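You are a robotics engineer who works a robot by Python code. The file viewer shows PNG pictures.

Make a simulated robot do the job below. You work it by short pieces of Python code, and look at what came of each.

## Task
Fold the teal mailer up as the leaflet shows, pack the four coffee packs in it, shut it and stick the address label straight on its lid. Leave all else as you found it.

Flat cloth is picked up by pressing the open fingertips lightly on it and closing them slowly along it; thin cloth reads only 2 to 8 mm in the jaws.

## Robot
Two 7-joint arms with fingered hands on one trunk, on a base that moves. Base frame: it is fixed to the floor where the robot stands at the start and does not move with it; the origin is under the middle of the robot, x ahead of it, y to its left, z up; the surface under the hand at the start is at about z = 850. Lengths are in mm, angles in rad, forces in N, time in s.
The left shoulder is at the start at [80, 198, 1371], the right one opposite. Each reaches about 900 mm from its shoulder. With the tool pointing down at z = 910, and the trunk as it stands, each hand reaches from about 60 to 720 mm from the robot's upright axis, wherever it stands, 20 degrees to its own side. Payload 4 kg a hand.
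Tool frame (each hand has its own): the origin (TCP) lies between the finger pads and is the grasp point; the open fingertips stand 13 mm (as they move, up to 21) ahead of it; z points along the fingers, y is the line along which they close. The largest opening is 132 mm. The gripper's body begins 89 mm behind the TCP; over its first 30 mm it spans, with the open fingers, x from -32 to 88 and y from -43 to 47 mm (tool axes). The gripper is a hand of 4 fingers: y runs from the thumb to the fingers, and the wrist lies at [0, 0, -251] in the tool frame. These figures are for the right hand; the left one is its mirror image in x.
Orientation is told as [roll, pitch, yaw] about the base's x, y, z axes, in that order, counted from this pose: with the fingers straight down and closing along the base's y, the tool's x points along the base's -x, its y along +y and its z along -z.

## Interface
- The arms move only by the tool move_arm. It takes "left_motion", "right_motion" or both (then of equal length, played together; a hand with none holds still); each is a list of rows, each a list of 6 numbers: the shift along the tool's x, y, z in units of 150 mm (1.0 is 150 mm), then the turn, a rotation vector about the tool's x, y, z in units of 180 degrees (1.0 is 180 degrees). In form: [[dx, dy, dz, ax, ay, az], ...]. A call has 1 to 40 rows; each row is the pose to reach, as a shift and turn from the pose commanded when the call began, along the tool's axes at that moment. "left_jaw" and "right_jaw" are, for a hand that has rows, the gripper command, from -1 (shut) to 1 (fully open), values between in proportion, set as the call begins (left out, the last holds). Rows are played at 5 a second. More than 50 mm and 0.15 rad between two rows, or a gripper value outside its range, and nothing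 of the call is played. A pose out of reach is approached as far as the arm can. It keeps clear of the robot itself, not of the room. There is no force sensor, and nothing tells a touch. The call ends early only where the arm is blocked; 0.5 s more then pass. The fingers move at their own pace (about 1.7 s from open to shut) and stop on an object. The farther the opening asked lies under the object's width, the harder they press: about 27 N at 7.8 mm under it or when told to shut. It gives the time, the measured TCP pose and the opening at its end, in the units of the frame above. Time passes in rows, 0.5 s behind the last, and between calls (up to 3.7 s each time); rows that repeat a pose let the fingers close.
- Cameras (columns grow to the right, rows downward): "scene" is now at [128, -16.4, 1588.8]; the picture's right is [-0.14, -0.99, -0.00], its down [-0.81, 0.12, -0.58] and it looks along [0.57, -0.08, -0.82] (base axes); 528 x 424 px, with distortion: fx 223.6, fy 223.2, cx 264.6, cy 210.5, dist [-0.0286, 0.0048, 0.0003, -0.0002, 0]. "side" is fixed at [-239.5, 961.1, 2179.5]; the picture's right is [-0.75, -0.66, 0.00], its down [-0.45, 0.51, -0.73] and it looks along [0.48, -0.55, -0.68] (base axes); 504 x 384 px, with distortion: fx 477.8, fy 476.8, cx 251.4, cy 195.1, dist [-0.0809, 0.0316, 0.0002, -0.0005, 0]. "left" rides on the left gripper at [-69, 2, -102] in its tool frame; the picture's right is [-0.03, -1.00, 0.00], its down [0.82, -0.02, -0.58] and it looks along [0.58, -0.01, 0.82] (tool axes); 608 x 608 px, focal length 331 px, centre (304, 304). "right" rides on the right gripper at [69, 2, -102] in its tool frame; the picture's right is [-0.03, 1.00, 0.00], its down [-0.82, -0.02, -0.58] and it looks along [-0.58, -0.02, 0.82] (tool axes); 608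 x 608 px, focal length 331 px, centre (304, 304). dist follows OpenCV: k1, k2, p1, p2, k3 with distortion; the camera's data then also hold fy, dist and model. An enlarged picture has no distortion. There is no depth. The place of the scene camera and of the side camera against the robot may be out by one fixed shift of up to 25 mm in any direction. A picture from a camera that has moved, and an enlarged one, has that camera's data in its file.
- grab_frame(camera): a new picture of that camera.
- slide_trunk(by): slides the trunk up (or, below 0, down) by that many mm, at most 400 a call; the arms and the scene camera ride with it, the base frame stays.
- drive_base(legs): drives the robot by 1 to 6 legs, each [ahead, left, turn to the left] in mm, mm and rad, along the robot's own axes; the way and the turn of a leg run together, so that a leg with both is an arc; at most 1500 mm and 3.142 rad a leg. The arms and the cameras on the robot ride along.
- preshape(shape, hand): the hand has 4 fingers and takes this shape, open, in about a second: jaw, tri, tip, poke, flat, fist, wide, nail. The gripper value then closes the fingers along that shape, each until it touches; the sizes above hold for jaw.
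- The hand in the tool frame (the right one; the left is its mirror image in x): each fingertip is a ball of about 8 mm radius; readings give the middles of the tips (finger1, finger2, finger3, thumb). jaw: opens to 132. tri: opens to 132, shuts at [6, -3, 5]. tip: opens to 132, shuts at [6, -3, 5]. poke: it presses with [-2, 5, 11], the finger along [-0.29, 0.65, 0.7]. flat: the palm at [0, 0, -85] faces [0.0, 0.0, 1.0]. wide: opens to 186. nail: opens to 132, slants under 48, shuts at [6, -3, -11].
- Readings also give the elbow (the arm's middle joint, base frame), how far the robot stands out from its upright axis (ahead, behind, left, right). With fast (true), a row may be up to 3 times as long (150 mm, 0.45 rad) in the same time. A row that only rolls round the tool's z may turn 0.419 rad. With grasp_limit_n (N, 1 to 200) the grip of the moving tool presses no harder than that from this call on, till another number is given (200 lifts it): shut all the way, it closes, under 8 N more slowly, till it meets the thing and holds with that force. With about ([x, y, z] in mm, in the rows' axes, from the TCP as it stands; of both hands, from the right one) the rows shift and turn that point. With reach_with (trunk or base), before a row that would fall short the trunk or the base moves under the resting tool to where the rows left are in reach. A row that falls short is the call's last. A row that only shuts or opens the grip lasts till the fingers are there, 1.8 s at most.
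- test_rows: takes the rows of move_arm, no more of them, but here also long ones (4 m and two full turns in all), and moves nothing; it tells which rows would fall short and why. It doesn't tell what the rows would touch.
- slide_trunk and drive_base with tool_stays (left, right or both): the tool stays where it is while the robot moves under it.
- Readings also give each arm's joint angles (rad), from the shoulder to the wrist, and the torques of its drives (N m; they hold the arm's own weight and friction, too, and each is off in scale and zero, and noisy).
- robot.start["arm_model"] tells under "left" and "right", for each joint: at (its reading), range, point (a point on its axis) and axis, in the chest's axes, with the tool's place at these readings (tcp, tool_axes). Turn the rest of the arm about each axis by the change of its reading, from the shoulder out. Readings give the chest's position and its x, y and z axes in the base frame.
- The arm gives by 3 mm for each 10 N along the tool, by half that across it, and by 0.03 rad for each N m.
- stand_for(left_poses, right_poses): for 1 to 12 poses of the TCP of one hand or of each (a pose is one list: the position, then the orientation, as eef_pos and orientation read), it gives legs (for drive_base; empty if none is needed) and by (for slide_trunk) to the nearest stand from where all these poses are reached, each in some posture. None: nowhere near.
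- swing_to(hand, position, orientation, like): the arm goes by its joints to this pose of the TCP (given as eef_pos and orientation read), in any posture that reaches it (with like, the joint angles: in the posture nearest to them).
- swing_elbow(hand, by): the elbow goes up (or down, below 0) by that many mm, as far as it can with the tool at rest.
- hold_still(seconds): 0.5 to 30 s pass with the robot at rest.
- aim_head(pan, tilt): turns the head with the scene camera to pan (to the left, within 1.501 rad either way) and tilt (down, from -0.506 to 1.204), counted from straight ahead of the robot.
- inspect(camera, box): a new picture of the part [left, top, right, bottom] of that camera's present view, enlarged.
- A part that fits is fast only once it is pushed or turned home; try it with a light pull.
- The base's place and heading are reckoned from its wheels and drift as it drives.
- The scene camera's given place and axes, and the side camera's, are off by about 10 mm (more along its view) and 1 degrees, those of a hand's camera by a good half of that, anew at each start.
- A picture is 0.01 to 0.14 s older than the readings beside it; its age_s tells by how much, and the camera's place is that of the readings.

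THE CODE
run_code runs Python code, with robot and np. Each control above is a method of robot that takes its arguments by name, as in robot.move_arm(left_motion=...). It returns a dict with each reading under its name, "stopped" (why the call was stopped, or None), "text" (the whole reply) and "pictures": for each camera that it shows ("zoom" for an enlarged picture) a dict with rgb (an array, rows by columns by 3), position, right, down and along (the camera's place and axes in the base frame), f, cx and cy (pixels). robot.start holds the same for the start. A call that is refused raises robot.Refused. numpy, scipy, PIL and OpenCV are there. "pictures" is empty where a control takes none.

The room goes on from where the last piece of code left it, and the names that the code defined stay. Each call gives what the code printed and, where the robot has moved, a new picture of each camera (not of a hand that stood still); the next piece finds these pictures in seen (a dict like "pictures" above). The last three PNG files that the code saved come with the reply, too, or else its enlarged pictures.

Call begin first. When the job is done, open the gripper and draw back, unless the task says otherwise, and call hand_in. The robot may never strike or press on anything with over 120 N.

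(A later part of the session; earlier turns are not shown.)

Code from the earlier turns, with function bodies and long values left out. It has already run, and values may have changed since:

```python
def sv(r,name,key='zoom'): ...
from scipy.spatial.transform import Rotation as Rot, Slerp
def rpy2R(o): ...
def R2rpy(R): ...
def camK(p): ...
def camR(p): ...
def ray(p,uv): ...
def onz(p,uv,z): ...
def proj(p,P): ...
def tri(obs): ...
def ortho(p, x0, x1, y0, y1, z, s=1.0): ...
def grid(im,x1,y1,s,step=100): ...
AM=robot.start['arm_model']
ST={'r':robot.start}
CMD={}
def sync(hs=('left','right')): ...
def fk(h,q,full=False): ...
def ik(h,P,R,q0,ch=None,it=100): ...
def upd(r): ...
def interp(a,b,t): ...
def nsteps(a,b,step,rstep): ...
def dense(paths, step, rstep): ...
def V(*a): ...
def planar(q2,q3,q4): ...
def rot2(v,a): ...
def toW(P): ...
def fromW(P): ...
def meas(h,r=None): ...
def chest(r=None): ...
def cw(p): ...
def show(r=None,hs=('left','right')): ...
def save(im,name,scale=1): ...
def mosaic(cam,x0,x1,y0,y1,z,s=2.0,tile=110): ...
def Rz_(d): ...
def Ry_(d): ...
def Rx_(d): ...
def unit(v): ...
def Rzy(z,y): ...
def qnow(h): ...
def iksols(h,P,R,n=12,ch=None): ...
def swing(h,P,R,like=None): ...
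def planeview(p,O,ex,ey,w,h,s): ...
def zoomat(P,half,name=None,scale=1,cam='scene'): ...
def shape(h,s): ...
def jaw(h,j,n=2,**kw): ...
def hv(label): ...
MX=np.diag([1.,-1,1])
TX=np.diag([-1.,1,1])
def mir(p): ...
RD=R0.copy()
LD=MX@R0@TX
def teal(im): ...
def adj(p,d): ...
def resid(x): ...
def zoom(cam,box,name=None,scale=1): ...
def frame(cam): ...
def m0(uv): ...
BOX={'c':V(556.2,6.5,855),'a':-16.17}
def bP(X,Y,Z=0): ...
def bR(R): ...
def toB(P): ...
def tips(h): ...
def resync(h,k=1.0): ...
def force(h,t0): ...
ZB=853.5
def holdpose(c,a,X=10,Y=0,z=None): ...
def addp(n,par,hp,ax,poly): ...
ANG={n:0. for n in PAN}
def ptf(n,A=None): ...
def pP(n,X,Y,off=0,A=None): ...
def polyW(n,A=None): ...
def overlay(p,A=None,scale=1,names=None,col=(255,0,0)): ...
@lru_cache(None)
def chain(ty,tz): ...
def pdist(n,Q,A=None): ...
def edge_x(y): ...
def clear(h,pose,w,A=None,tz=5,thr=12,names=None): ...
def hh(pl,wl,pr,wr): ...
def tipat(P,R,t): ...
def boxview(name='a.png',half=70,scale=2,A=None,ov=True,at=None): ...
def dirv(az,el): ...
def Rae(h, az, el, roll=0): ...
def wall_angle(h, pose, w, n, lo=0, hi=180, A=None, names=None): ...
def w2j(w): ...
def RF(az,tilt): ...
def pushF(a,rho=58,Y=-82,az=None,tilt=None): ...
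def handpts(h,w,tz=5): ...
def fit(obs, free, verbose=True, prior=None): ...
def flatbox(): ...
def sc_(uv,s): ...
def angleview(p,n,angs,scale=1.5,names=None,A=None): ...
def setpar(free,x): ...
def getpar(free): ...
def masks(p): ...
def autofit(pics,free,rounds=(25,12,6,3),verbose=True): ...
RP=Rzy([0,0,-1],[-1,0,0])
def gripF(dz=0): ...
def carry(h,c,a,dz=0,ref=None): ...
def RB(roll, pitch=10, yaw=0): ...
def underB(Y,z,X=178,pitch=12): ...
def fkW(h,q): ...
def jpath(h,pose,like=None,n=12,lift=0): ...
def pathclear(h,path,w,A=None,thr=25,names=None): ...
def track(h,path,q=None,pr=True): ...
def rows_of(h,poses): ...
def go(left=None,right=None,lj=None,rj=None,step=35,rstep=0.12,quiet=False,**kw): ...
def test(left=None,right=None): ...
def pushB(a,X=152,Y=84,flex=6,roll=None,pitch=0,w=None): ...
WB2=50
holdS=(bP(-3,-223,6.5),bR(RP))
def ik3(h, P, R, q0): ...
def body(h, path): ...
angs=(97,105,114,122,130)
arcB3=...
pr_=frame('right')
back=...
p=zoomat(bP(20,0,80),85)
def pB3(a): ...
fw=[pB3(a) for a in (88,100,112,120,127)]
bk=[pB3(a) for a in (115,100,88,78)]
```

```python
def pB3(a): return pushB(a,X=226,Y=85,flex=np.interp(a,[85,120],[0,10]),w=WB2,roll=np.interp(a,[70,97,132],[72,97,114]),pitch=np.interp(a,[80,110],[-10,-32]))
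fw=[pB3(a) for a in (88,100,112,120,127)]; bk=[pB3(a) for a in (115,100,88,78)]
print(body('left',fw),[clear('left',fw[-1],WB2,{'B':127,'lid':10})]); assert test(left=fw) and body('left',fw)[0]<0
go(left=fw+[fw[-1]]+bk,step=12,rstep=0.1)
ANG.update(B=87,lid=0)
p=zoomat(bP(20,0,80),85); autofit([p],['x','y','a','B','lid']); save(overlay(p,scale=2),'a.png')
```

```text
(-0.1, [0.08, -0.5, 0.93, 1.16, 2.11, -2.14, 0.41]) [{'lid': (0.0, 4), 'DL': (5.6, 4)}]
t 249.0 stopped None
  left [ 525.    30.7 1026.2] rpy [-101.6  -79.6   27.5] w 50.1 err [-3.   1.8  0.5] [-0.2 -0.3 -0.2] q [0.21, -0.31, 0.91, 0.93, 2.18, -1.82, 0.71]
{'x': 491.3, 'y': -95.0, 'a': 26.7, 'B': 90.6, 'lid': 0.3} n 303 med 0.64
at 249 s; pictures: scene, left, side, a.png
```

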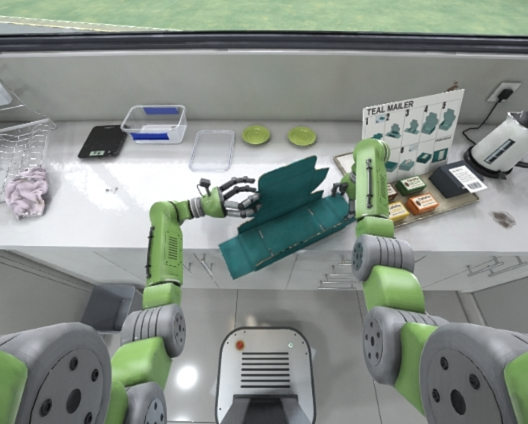

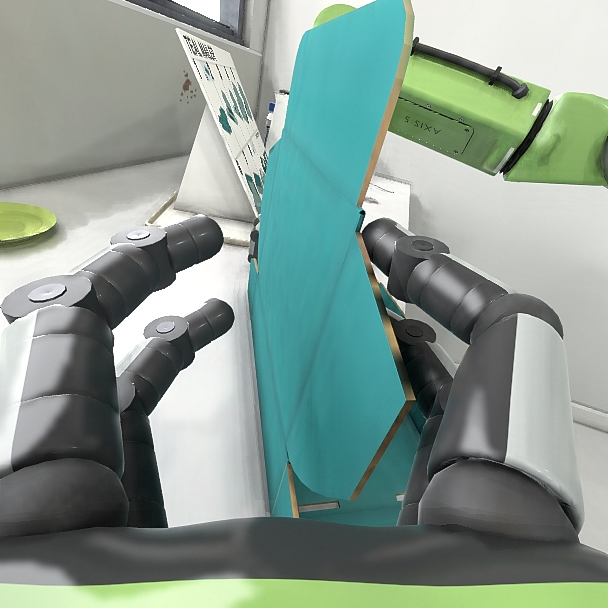

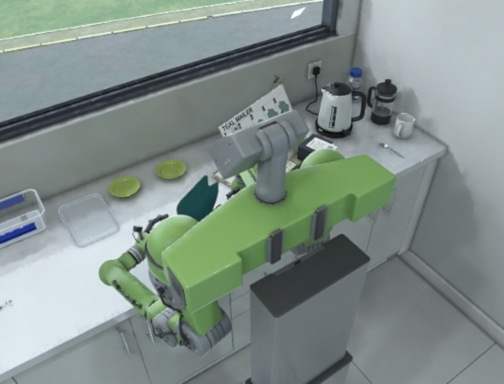

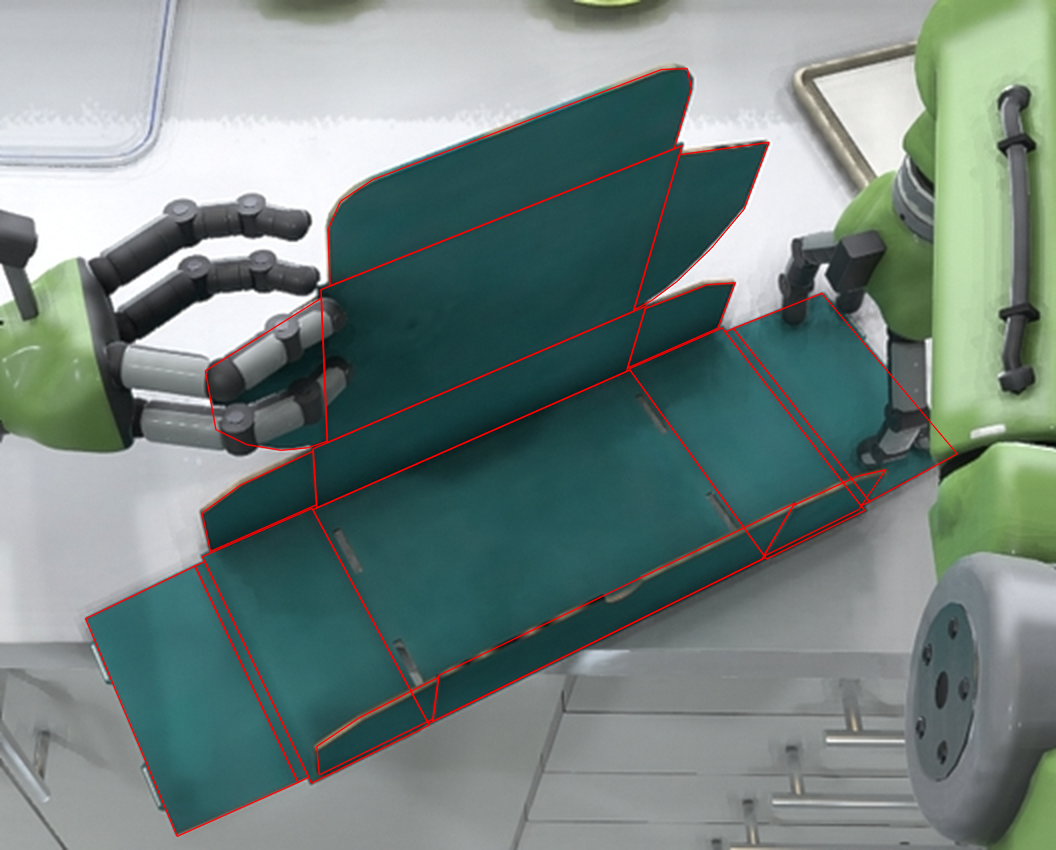

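```python
def along(h,d): return (CMD[h][0]+CMD[h][1][:,2]*d,CMD[h][1])
def shift(h,v): return (CMD[h][0]+np.array(v,float),CMD[h][1])
def safe(h,path,w=None,A=None,thr=8,pr=True):
    path=[path] if isinstance(path,tuple) else path
    b=body(h,path); ok=test(**{h:path}) and b[0]<0
    if pr or not ok: print(h,'body',b,'clear',pathclear(h,path,w,A,thr) if w is not None else '')
    assert ok
go(left=shift('left',bR(np.eye(3))@V(-10,0,0)),quiet=True)
pw=along('left',-100); pw=(pw[0]+V(20,0,0),pw[1])
outL=(V(560,260,1000),Rae('left',-60,45))
path=[along('left',-85),(along('left',-85)[0]+V(60,90,0),CMD['left'][1])]
safe('left',path,WB2); go(left=path,quiet=True)
path=jpath('left',outL,like=[0.4,0,1,0.8,1.5,-1.9,-0.5]); safe('left',path,WB2); go(left=path)
go(right=shift('right',(0,0,30)),step=10,quiet=True); resync('right',0.7)
p=zoomat(bP(20,0,80),85); autofit([p],['x','y','a','B','lid'])
path=[shift('right',(0,0,70)),(bP(-65,-150,105),bR(RP)),gripF(50)]
safe('right',path+[gripF()],36)
save(overlay(p,scale=2),'a.png')
```

```text
left body (-0.2, [0.41, -0.33, 0.93, 0.93, 2.32, -2.11, 0.87]) clear {'DL': (5.8, 4)}
left body (-0.62, [0.51, 0.1, 0.61, 1.34, 1.77, -2.42, -1.86]) clear {}
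t 259.7 stopped None
  left [ 558.4  260.9 1001.2] rpy [  0.   44.8 119.9] w 50.1 err [-1.6  0.9  1.2] [ 0.2  0.1 -0.1] q [0.52, 0.18, 0.45, 1.45, 1.82, -2.48, -1.8]
{'x': 491.6, 'y': -95.2, 'a': 26.8, 'B': 90.7, 'lid': 0.2} n 332 med 0.77
right body (-0.29, [-0.12, -0.45, 1.21, 1.3, 1.27, -2.83, -2.22]) clear {}
at 261 s; pictures: scene, right, left, side, a.png
```

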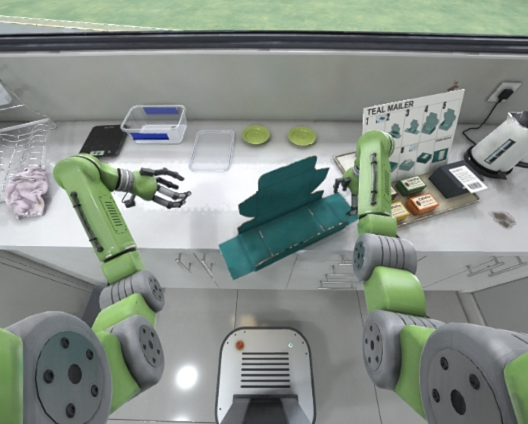

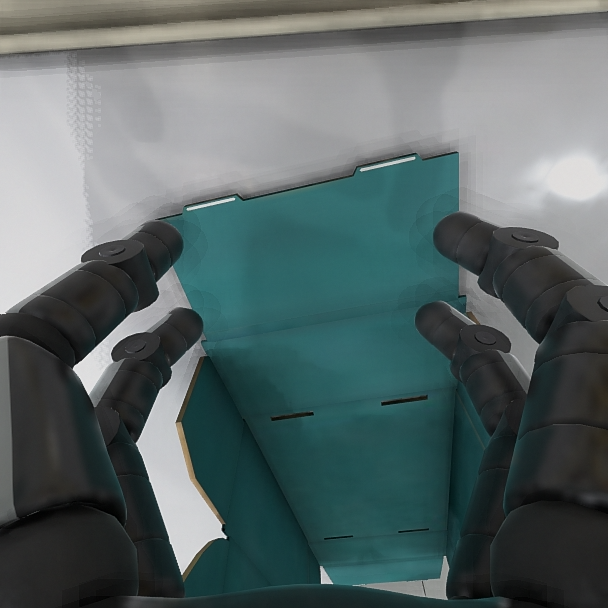

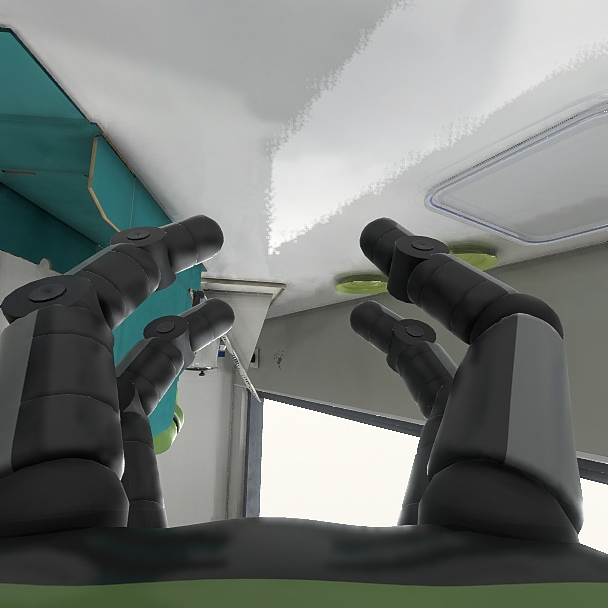

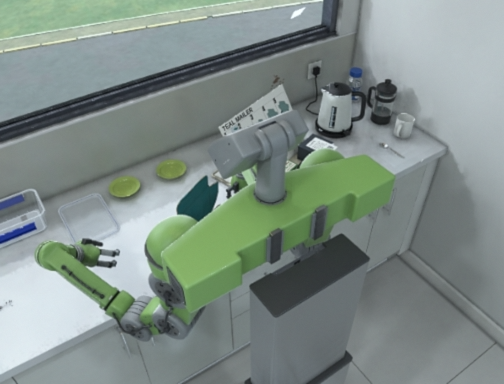

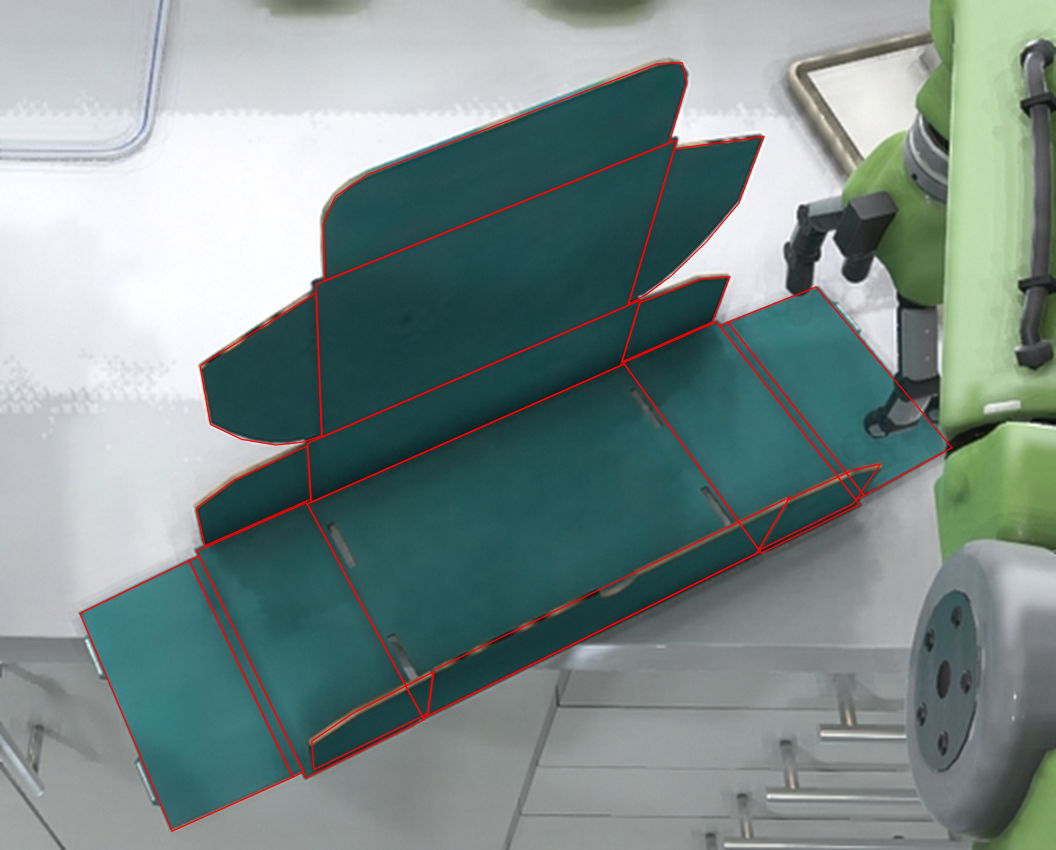

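```python
go(left=shift('left',(0,70,0)),quiet=True)
go(right=path,rj=w2j(36),step=25,quiet=True); resync('right',0.8)
go(right=gripF(),step=12,quiet=True)
jaw('right',-1,n=4,grasp_limit_n=20)
ref=(BOX['c'].copy(),BOX['a'],*CMD['right'])
path=[carry('right',BOX['c'],BOX['a'],4,ref),carry('right',(520,-60),15,4,ref),carry('right',(535,10),0,4,ref),carry('right',(535,10),0,0,ref)]
safe('right',path); go(right=path,step=10,rstep=0.05)
jaw('right',w2j(36),n=4,grasp_limit_n=200)
BOX['c']=V(535,10,ZB); BOX['a']=0
path=[shift('right',(0,0,50)),(V(470,-260,970),Rae('right',45,60))]
safe('right',path,36); go(right=path,step=25)
p=zoomat(bP(20,0,80),85); autofit([p],['x','y','a','B','lid']); save(overlay(p,scale=2),'a.png')
```

```text
right body (-0.21, [-0.11, -0.52, 1.26, 1.14, 0.92, -2.4, -2.58]) clear 
t 273.1 stopped None
  right [464.5 -20.8 903. ] rpy [ 0.3 -0.1 90.1] w 0.2 err [1.2 1.2 0.5] [0.1 0.3 0.1] q [-0.44, -0.3, 1.28, 0.82, 0.83, -2.27, -1.88]
right body (0.13, [0.48, -0.65, 1.36, 1.25, 1.28, -2.19, -1.92]) clear {}
Traceback (most recent call last):
  File "code58", line 12, in <module>
    safe('right',path,36); go(right=path,step=25)
    ~~~~^^^^^^^^^^^^^^^^^
  File "code57", line 8, in safe
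    assert ok
           ^^
AssertionError
at 275 s; pictures: scene, right, left, side
```

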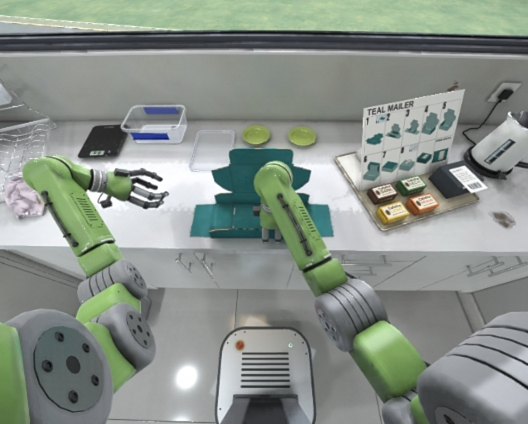

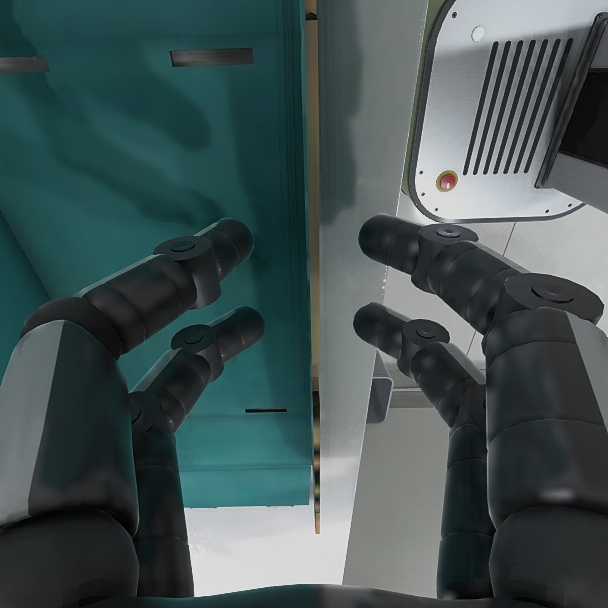

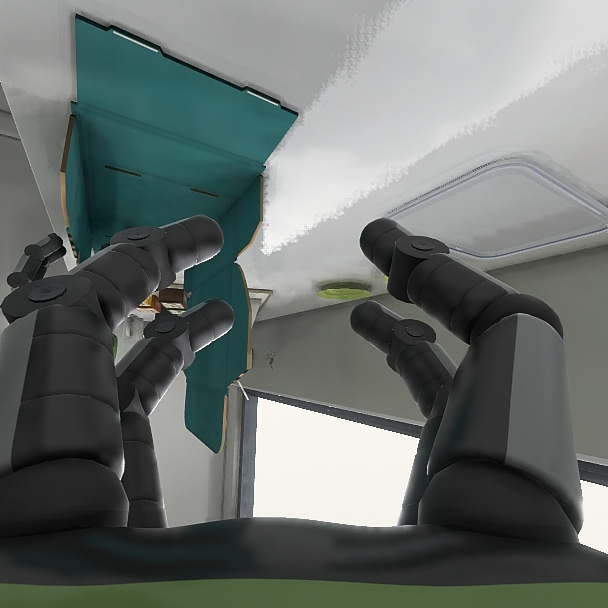

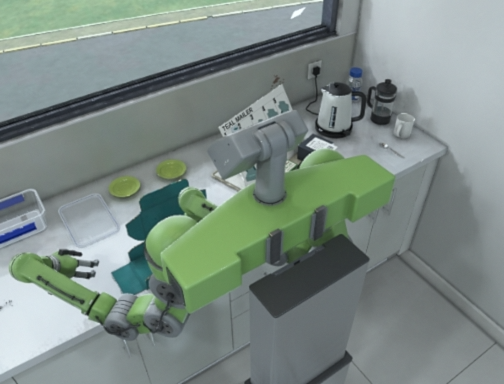

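```python
go(right=shift('right',(0,0,50)),step=20,quiet=True)
p=zoomat(bP(20,0,80),85); autofit([p,frame('left')],['x','y','a','B','lid'])
def holdIn(h,Y,z=7.5,X=-12): return (bP(X,Y,z),bR(RD if h=='right' else LD))
hb=holdIn('right',-35)
path=[(bP(-50,-35,100),bR(Rz_(45)@RD)),(hb[0]+V(0,0,90),hb[1]),(hb[0]+V(0,0,22),hb[1])]
safe('right',path,36); go(right=path[:2],quiet=True); resync('right',0.8); go(right=path[2],step=20,quiet=True); go(right=hb,step=5)
shape('left','wide')
for j in (1,0.6,0.2,-0.2,-0.5,1):
    jaw('left',j,n=5); print(j,ST['r']['left_grip_width'],ST['r']['left_fingertips'])
save(overlay(zoomat(bP(20,0,80),85),scale=2),'a.png')
```

```text
{'x': 536.5, 'y': 10.8, 'a': 0.3, 'B': 90.2, 'lid': -0.6} n 495 med 0.75
right body (-0.71, [-0.42, -0.29, 1.45, 0.72, 0.9, -2.39, -1.55]) clear {}
t 282.2 stopped None
  right [524.  -22.  868.6] rpy [ 0.1 -0.1  0.6] w 36.4 err [-0.6  2.2  7.6] [ 0.1 -0.1  0.4] q [-0.38, -0.03, 1.23, 0.39, 0.63, -1.94, -0.56]
1 185.8 [[-17.8, 102.6, -12.0], [18.9, 102.3, -12.1], [17.7, -101.7, -14.0], [-18.8, -100.9, -15.0]]
0.6 146.5 [[-18.0, 81.7, 0.9], [18.2, 82.0, 1.0], [18.3, -81.8, 1.0], [-19.7, -82.0, -0.3]]
0.2 111.4 [[-18.4, 63.2, 5.5], [18.4, 62.8, 6.1], [18.2, -63.2, 6.8], [-18.6, -63.9, 4.9]]
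-0.2 73.8 [[-17.4, 45.4, 5.1], [17.9, 44.4, 4.9], [18.2, -44.7, 5.2], [-19.8, -45.0, 4.6]]
-0.5 46.6 [[-18.0, 31.3, 4.3], [18.0, 31.7, 4.5], [17.8, -30.0, 5.6], [-19.3, -31.0, 5.5]]
1 183.8 [[-17.2, 100.9, -12.0], [17.6, 103.0, -13.7], [18.2, -101.6, -11.9], [-19.4, -100.0, -14.2]]
at 296 s; pictures: scene, right, left, side, a.png
```

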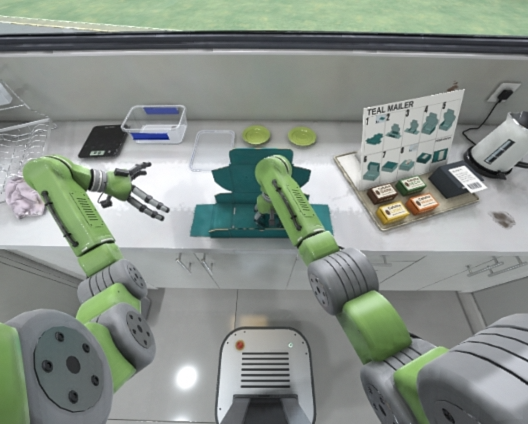

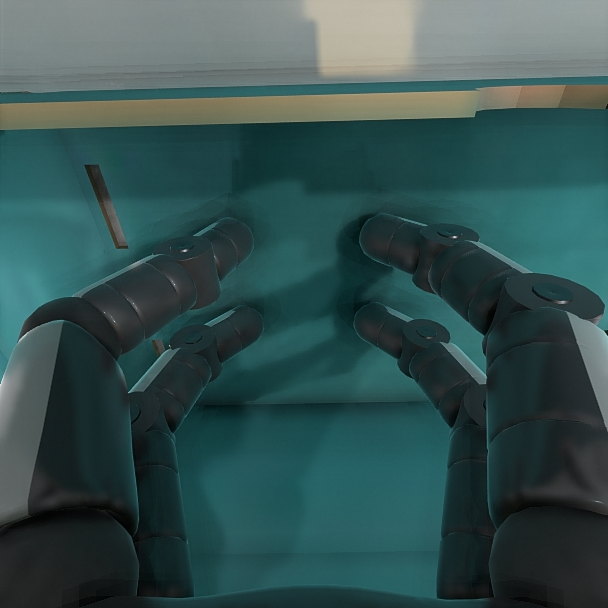

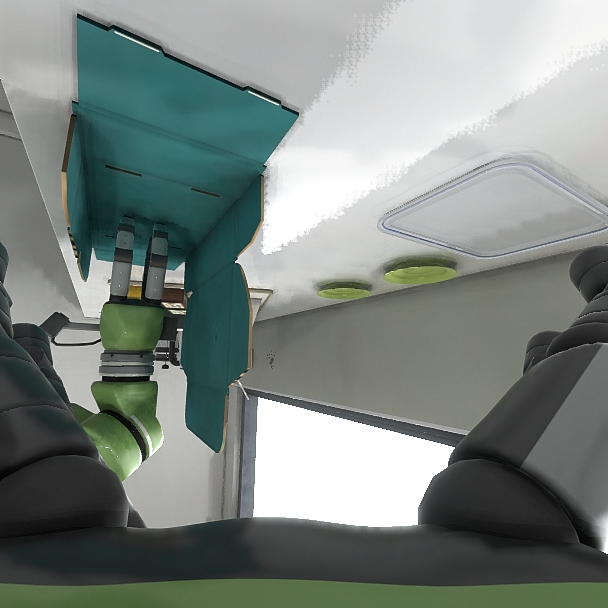

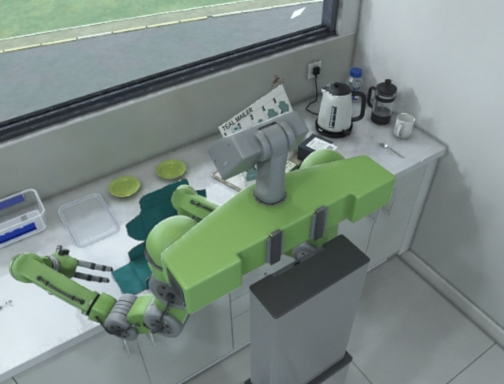

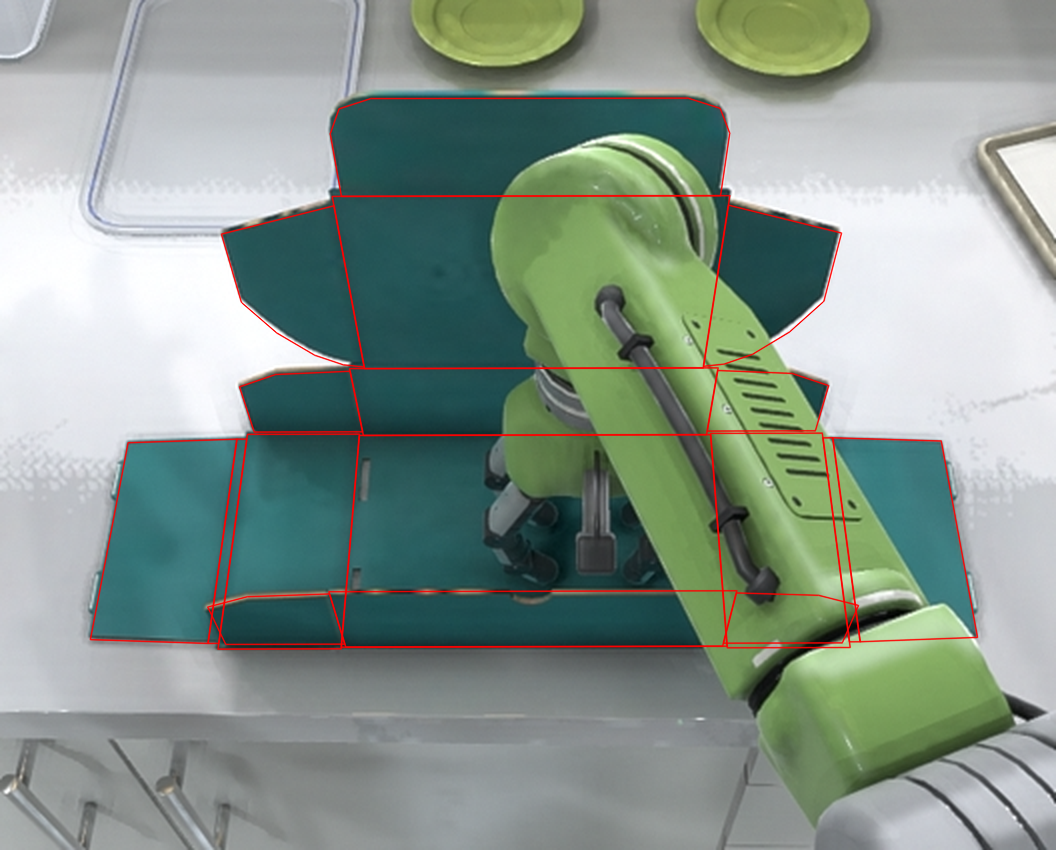

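```python
def tabpose(h,Y,Z=42,el=45):
    s=1 if h=='left' else -1
    return tipat(bP(0,s*Y,Z),bR(Rae(h,-90*s,el)),(18*s,0,5))
def tabang(h,pose,w,tz=5):
    n='FL' if h=='left' else 'FR'
    H=handpts(h,w,tz); Q=pose[0]+H[:,:3]@pose[1].T
    for a in np.arange(175,-20,-1.):
        d=pdist(n,Q,{n:a})-H[:,3]-1
        if d.min()<0: return a,int(H[d.argmin(),2])
for Y,w,tz in ((170,176,-8),(138,176,-8),(138,146,1),(138,111,5),(138,80,5),(132,56,5),(114,56,5),(100,56,5),(88,56,5),(82,56,5)):
    q=tabpose('left',Y); print(Y,w,tabang('left',q,w,tz),clear('left',q,w,tz=tz,names=['base','SL','IL','DL','lid','F','B']),hh(q,w,CMD['right'],36))
path=[tabpose('left',230,90),tabpose('left',185),tabpose('left',138),tabpose('left',84)]
safe('left',path)
```

```text
170 176 None {} 150.1
138 176 (np.float64(-13.0), -23) {} 120.8
138 146 (np.float64(3.0), -25) {} 112.6
138 111 (np.float64(28.0), 4) {'SL': (8.5, 4), 'table': (10.5, 4)} 107.0
138 80 (np.float64(48.0), 4) {'SL': (8.5, 4), 'table': (10.5, 4)} 103.7
132 56 (np.float64(64.0), 4) {'SL': (8.5, 4), 'table': (10.5, 4)} 96.5
114 56 (np.float64(90.0), 4) {'SL': (8.5, 4), 'table': (10.5, 4)} 78.6
100 56 (np.float64(112.0), 4) {'SL': (8.5, 4), 'DL': (5.9, -46), 'F': (12.0, -10), 'B': (11.1, -10), 'table': (10.5, 4)} 64.7
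88 56 (np.float64(133.0), -10) {'base': (9.5, 4), 'SL': (8.5, 4), 'DL': (2.3, -46), 'lid': (11.5, -22), 'F': (8.6, -28), 'B': (7.6, -28), 'table': (10.5, 4)} 52.8
82 56 (np.float64(144.0), -10) {'base': (8.5, 4), 'SL': (8.5, 4), 'DL': (2.2, -46), 'lid': (8.7, -28), 'F': (7.0, -34), 'B': (5.9, -34), 'table': (10.5, 4)} 46.9
left body (-0.78, [0.2, 0.22, 0.31, 1.2, 1.63, -2.29, -2.33]) clear
at 296 s; pictures: scene, side
```

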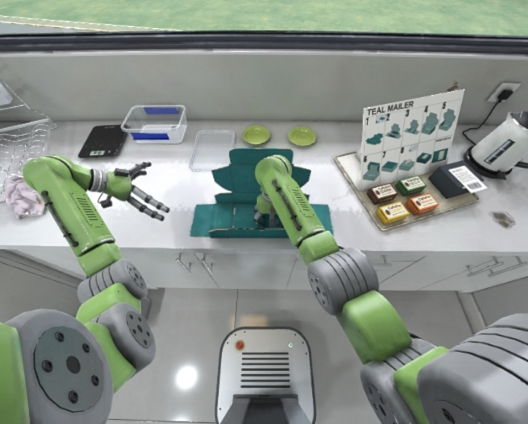

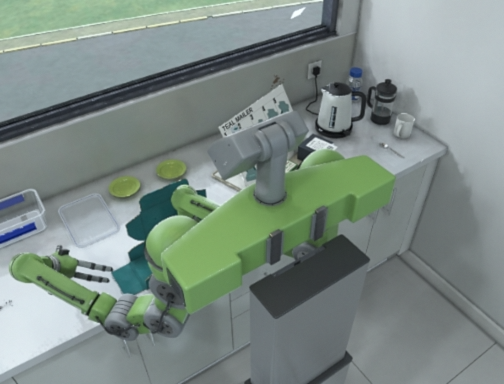

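```python
def wj(w): return w/93.-1
for Y in (114,100,92,88,85,82): print(Y,tabang('left',tabpose('left',Y),46))
go(left=path[:2],lj=wj(178),step=25,quiet=True); resync('left',0.8)
go(left=tabpose('left',139),step=10,quiet=True)
jaw('left',wj(130),n=3); jaw('left',wj(80),n=3)
save(zoomat(bP(0,80,40),50)['rgb'],'a.png',1.5)
go(left=tabpose('left',132),lj=wj(46),step=3,quiet=True)
go(left=tabpose('left',100),step=6)
ANG.update(FL=108,BL=108)
save(overlay(zoomat(bP(0,80,40),50),scale=2),'b.png')
```

```text
114 (np.float64(89.0), 4)
100 (np.float64(109.0), 4)
92 (np.float64(119.0), 4)
88 (np.float64(127.0), -9)
85 (np.float64(132.0), -9)
82 (np.float64(137.0), -9)
t 306.3 stopped None
  left [535.8 124.4 886. ] rpy [-0.1 44.9 90. ] w 46.1 err [-0.2 -2.7 -0.3] [ 0.1 -0.  -0.3] q [0.23, 0.25, 0.24, 1.24, 1.67, -2.35, -2.32]
at 306 s; pictures: scene, left, side, a.png, b.png
```

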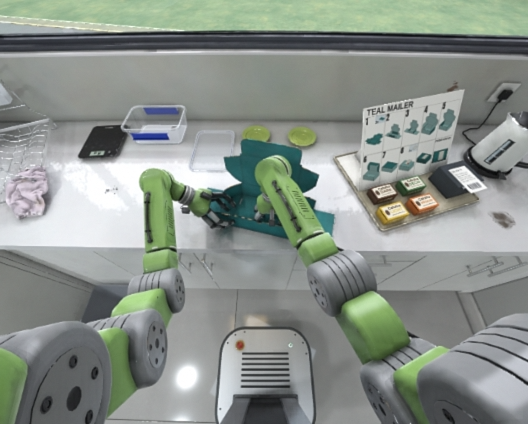

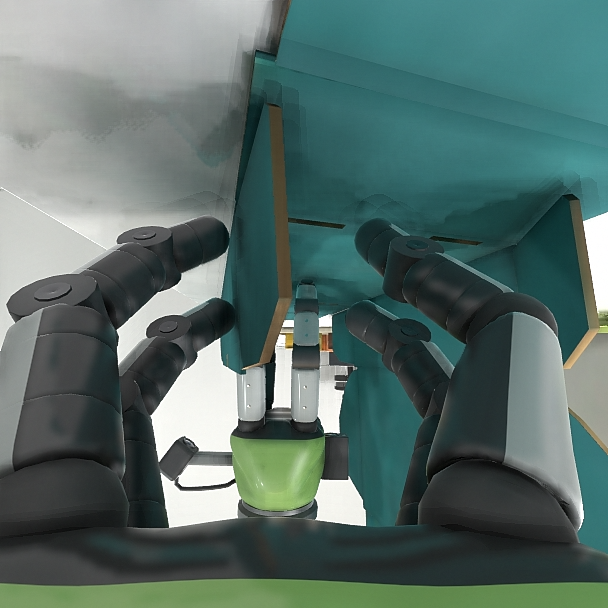

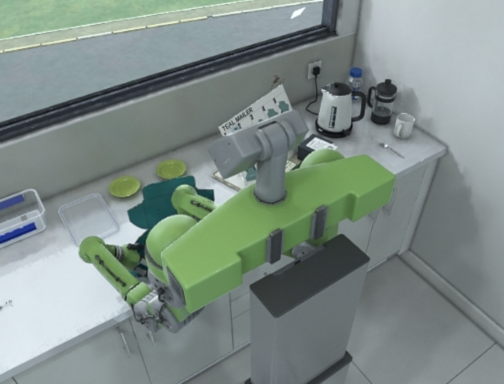

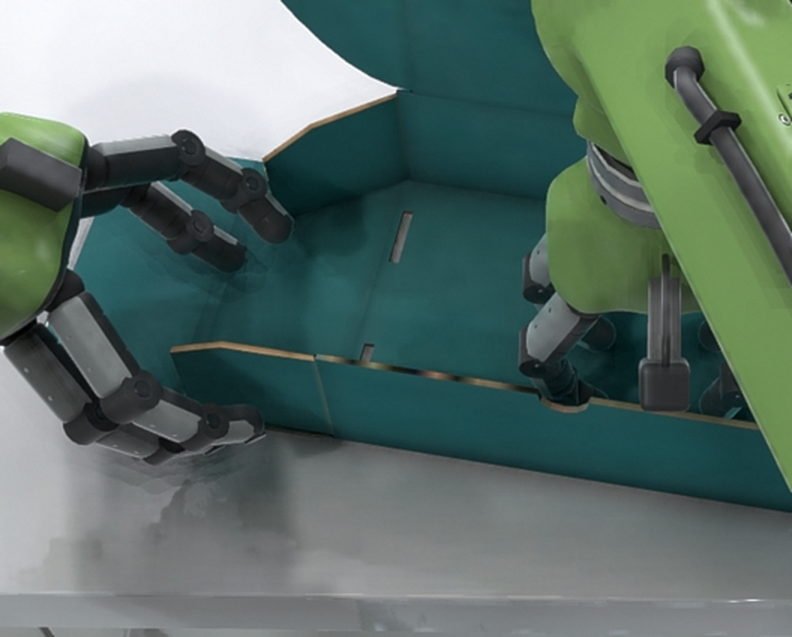

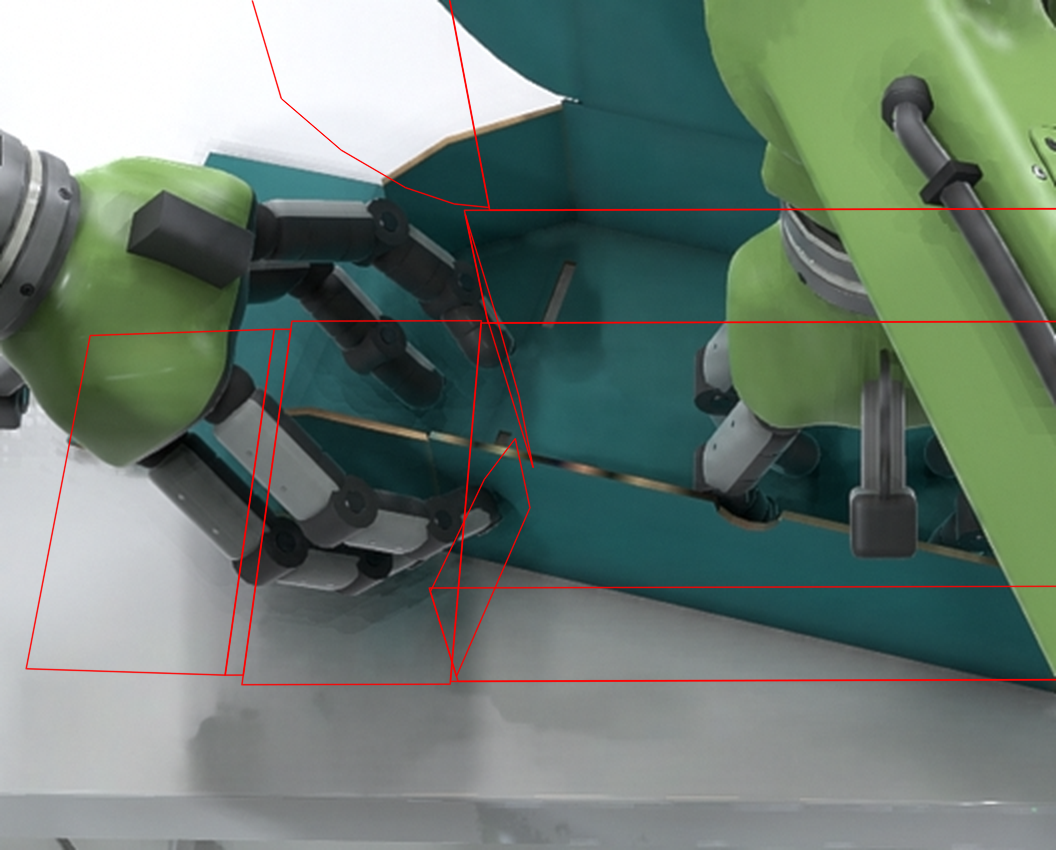

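```python
go(left=shift('left',(3,25,2)),lj=wj(60),step=8,quiet=True)
go(left=shift('left',(10,70,25)),step=15,quiet=True)
go(left=shift('left',(0,60,50)),step=25,quiet=True)
go(right=shift('right',(0,0,15)),step=8,quiet=True)
go(right=shift('right',(3,0,80)),step=15); resync('right',0.7)
BOX['c']=V(555,-5,ZB); BOX['a']=-13; ANG.update(FL=0,BL=15)
p=zoomat(bP(20,0,80),85); pl_=frame('left'); autofit([p,pl_],['x','y','a','B','lid','BL'],rounds=(40,25,12,6,3)); save(overlay(p,scale=2),'a.png')
```

```text
t 313.1 stopped None
  right [527.3 -22.8 957.7] rpy [0.  0.1 0.7] w 37.2 err [-0.3  1.5  1.7] [-0.   0.1  0.4] q [-0.38, -0.04, 1.42, 0.4, 0.78, -2.21, -0.42]
{'x': 555.5, 'y': 2.3, 'a': -14.8, 'B': 88.3, 'lid': 0.2, 'BL': 37.0} n 579 med 1.03
at 313 s; pictures: scene, right, left, side, a.png
```

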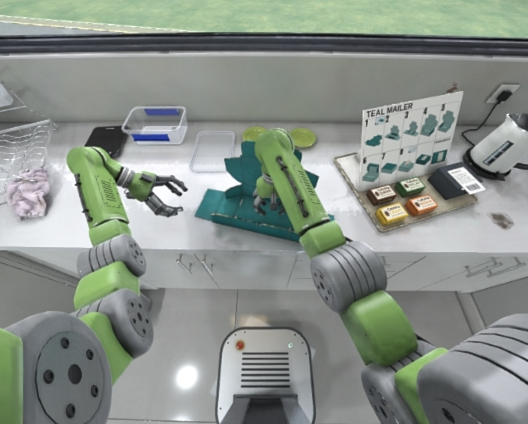

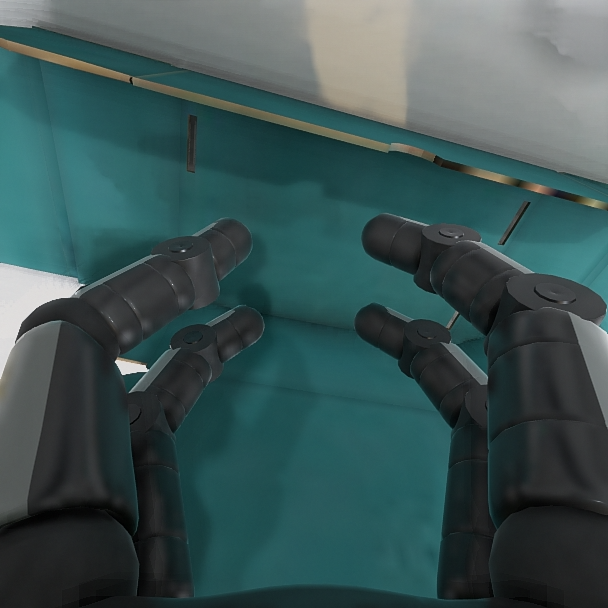

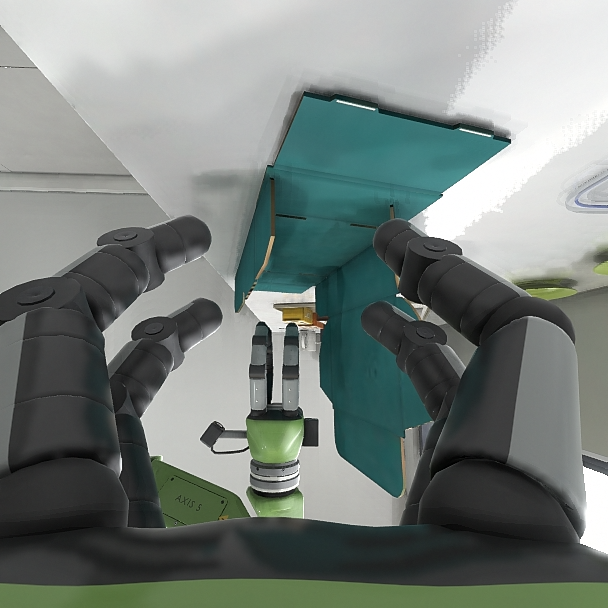

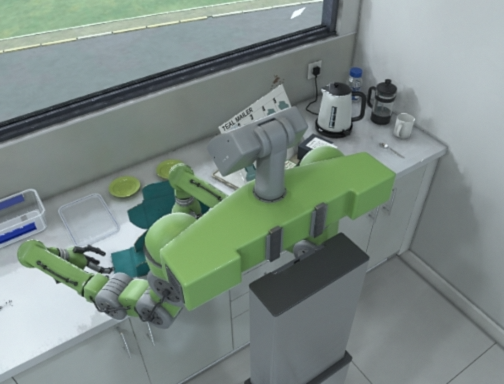

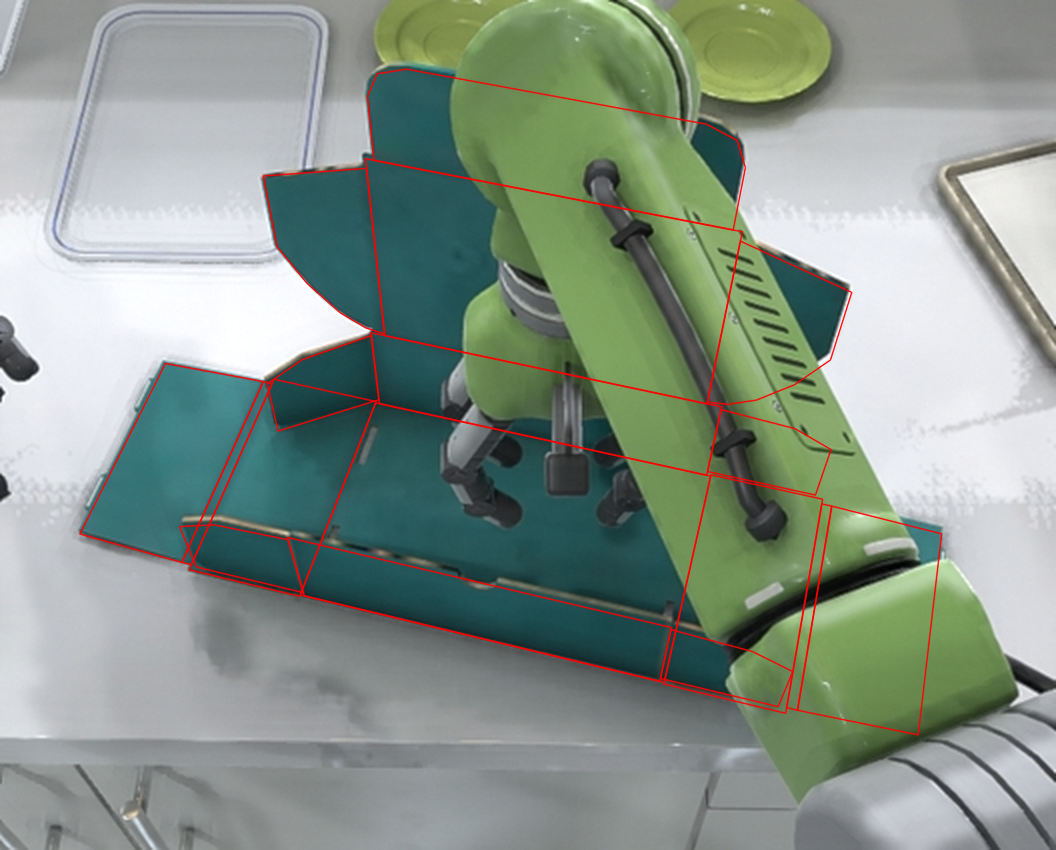

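```python
ANG['F']=91
hb=holdIn('right',0,z=9,X=-10)
go(right=(hb[0]+V(0,0,85),hb[1]),rj=1,quiet=True); jaw('right',1,n=4)
go(right=(hb[0]+V(0,0,20),hb[1]),step=20,quiet=True); resync('right',0.8)
t0=np.array(ST['r']['right_joint torques'])
go(right=hb,step=5); print(force('right',t0),toB(tips('right'))[:,2])
ref=(BOX['c'].copy(),BOX['a'],*CMD['right'])
go(right=carry('right',(530,10),0,0,ref),step=4,rstep=0.025); print(force('right',t0))
old=(BOX['c'].copy(),BOX['a']); BOX['c']=V(530,10,ZB); BOX['a']=0
save(overlay(zoomat(bP(20,0,80),85),scale=2),'a.png')
```

```text
t 317.7 stopped None
  right [543.6   3.8 865. ] rpy [ -0.1  -0.1 -14.7] w 130.8 err [-2.2 -1.1  2.5] [-0.1 -0.   0.1] q [-0.42, 0.14, 1.08, 0.34, 0.6, -1.88, -0.29]
[-3.9 -0.7  6.4] [5.7 6.1 6.6 6.6]
t 320.3 stopped None
  right [518.3   9.2 864.3] rpy [ 0.1 -0.1 -0.4] w 130.7 err [-1.7 -0.8  1.8] [ 0.1 -0.1 -0.4] q [-0.45, 0.01, 1.15, 0.42, 0.62, -1.92, -0.49]
[2.2 0.5 3.9]
at 320 s; pictures: scene, right, side, a.png
```

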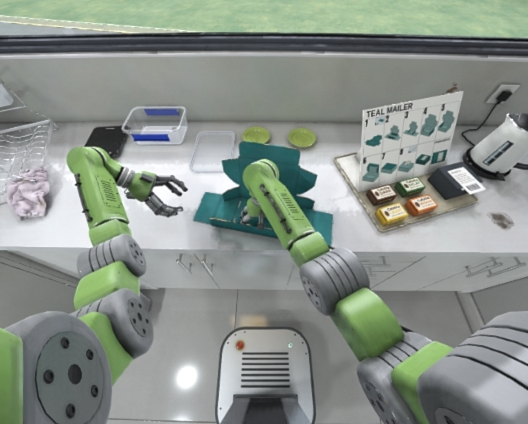

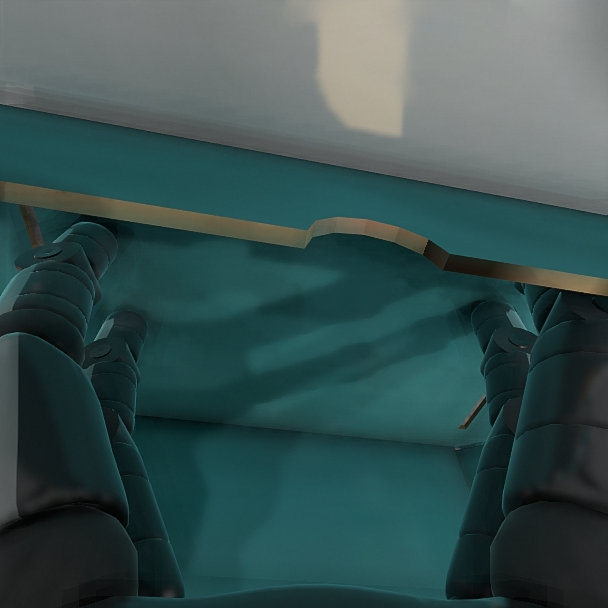

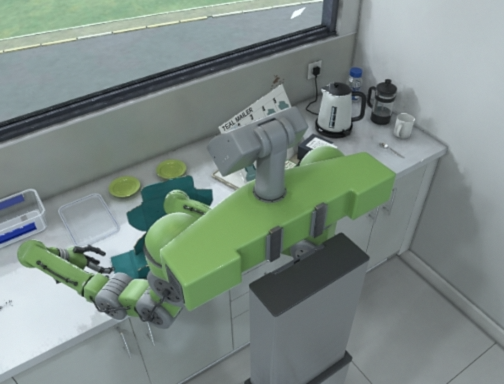

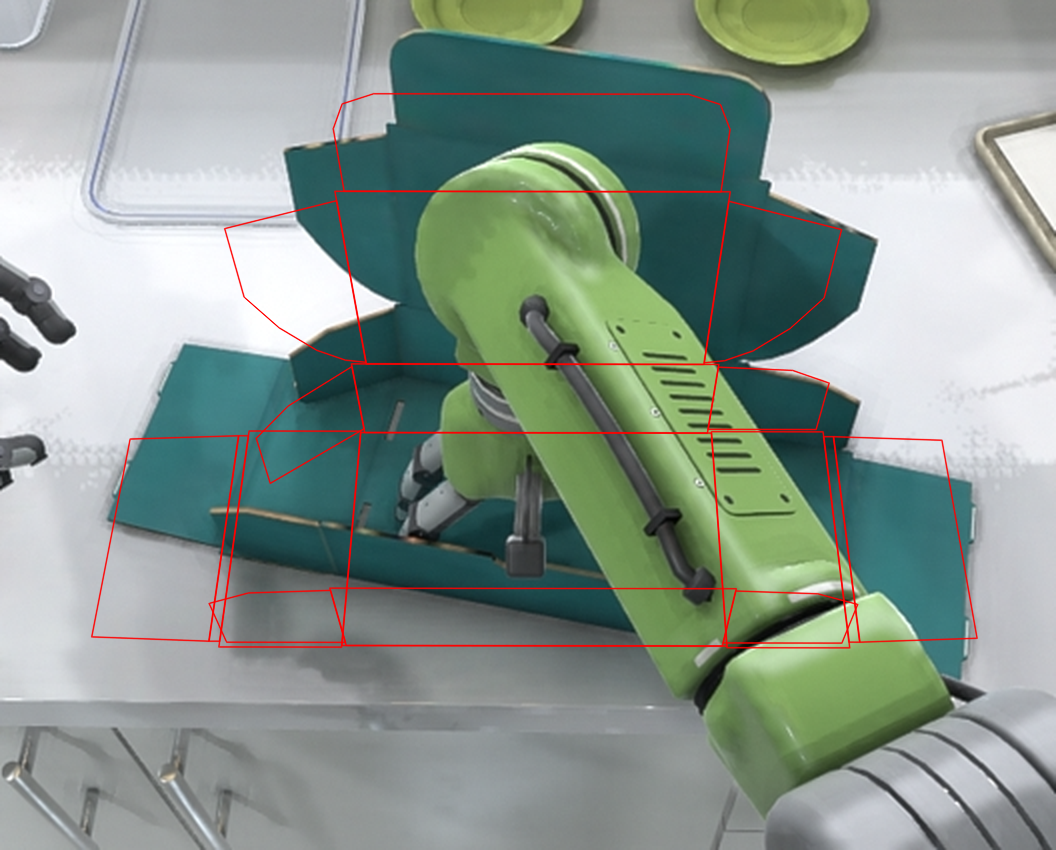

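```python
go(right=shift('right',(5,0,15)),step=8,quiet=True)
go(right=shift('right',(0,0,80)),step=15,quiet=True); resync('right',0.7)
BOX['c']=V(552,3,ZB); BOX['a']=-11
p=zoomat(bP(20,0,80),85); pl_=frame('left'); autofit([p,pl_],['x','y','a','B','lid','BL'])
def gripF(dz=0,Y=15,rho=26,h='right'):
    R=RP if h=='right' else MX@RP@TX
    return (pP('F',-71-rho,Y,0)+V(0,0,dz),bR(R))
path=[(bP(-45,5,105),bR(Rz_(45)@RD)),gripF(75)]
safe('right',path+[gripF()],36); print(clear('right',gripF(),0))
save(overlay(p,scale=2),'a.png')
go(right=path,rj=w2j(36),quiet=True); resync('right',0.8)
go(right=gripF(),step=12,quiet=True)
jaw('right',-1,n=4,grasp_limit_n=200)
ref=(BOX['c'].copy(),BOX['a'],*CMD['right'])
path=[carry('right',BOX['c'],BOX['a'],1,ref),carry('right',(532,10),0,1,ref),carry('right',(532,10),0,-1,ref)]
safe('right',path); go(right=path,step=8,rstep=0.04)
BOX['c']=V(532,10,ZB); BOX['a']=0
p=zoomat(bP(20,0,80),85); pl_=frame('left'); autofit([p,pl_],['x','y','a','B','lid','BL']);save(overlay(p,scale=2),'b.png')
```

```text
{'x': 550.4, 'y': 5.0, 'a': -11.5, 'B': 89.3, 'lid': -2.3, 'BL': 34.5} n 524 med 0.75
right body (-0.9, [-0.52, -0.1, 1.3, 0.52, 0.74, -2.14, -1.67]) clear {}
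{'base': (12.0, 4), 'F': (-4.1, 4)}
right body (-0.82, [-0.53, -0.18, 1.12, 0.8, 0.76, -2.17, -1.84]) clear 
t 331.6 stopped None
  right [460.8  23.2 878.1] rpy [-0.2 -0.1 89.9] w 0.0 err [-0.6 -1.8  0.6] [ 0.1 -0.2 -0.1] q [-0.54, -0.19, 1.14, 0.78, 0.74, -2.15, -1.85]
{'x': 533.5, 'y': 9.6, 'a': 0.2, 'B': 88.2, 'lid': -1.9, 'BL': 34.3} n 532 med 0.96
at 332 s; pictures: scene, right, side, a.png, b.png
```

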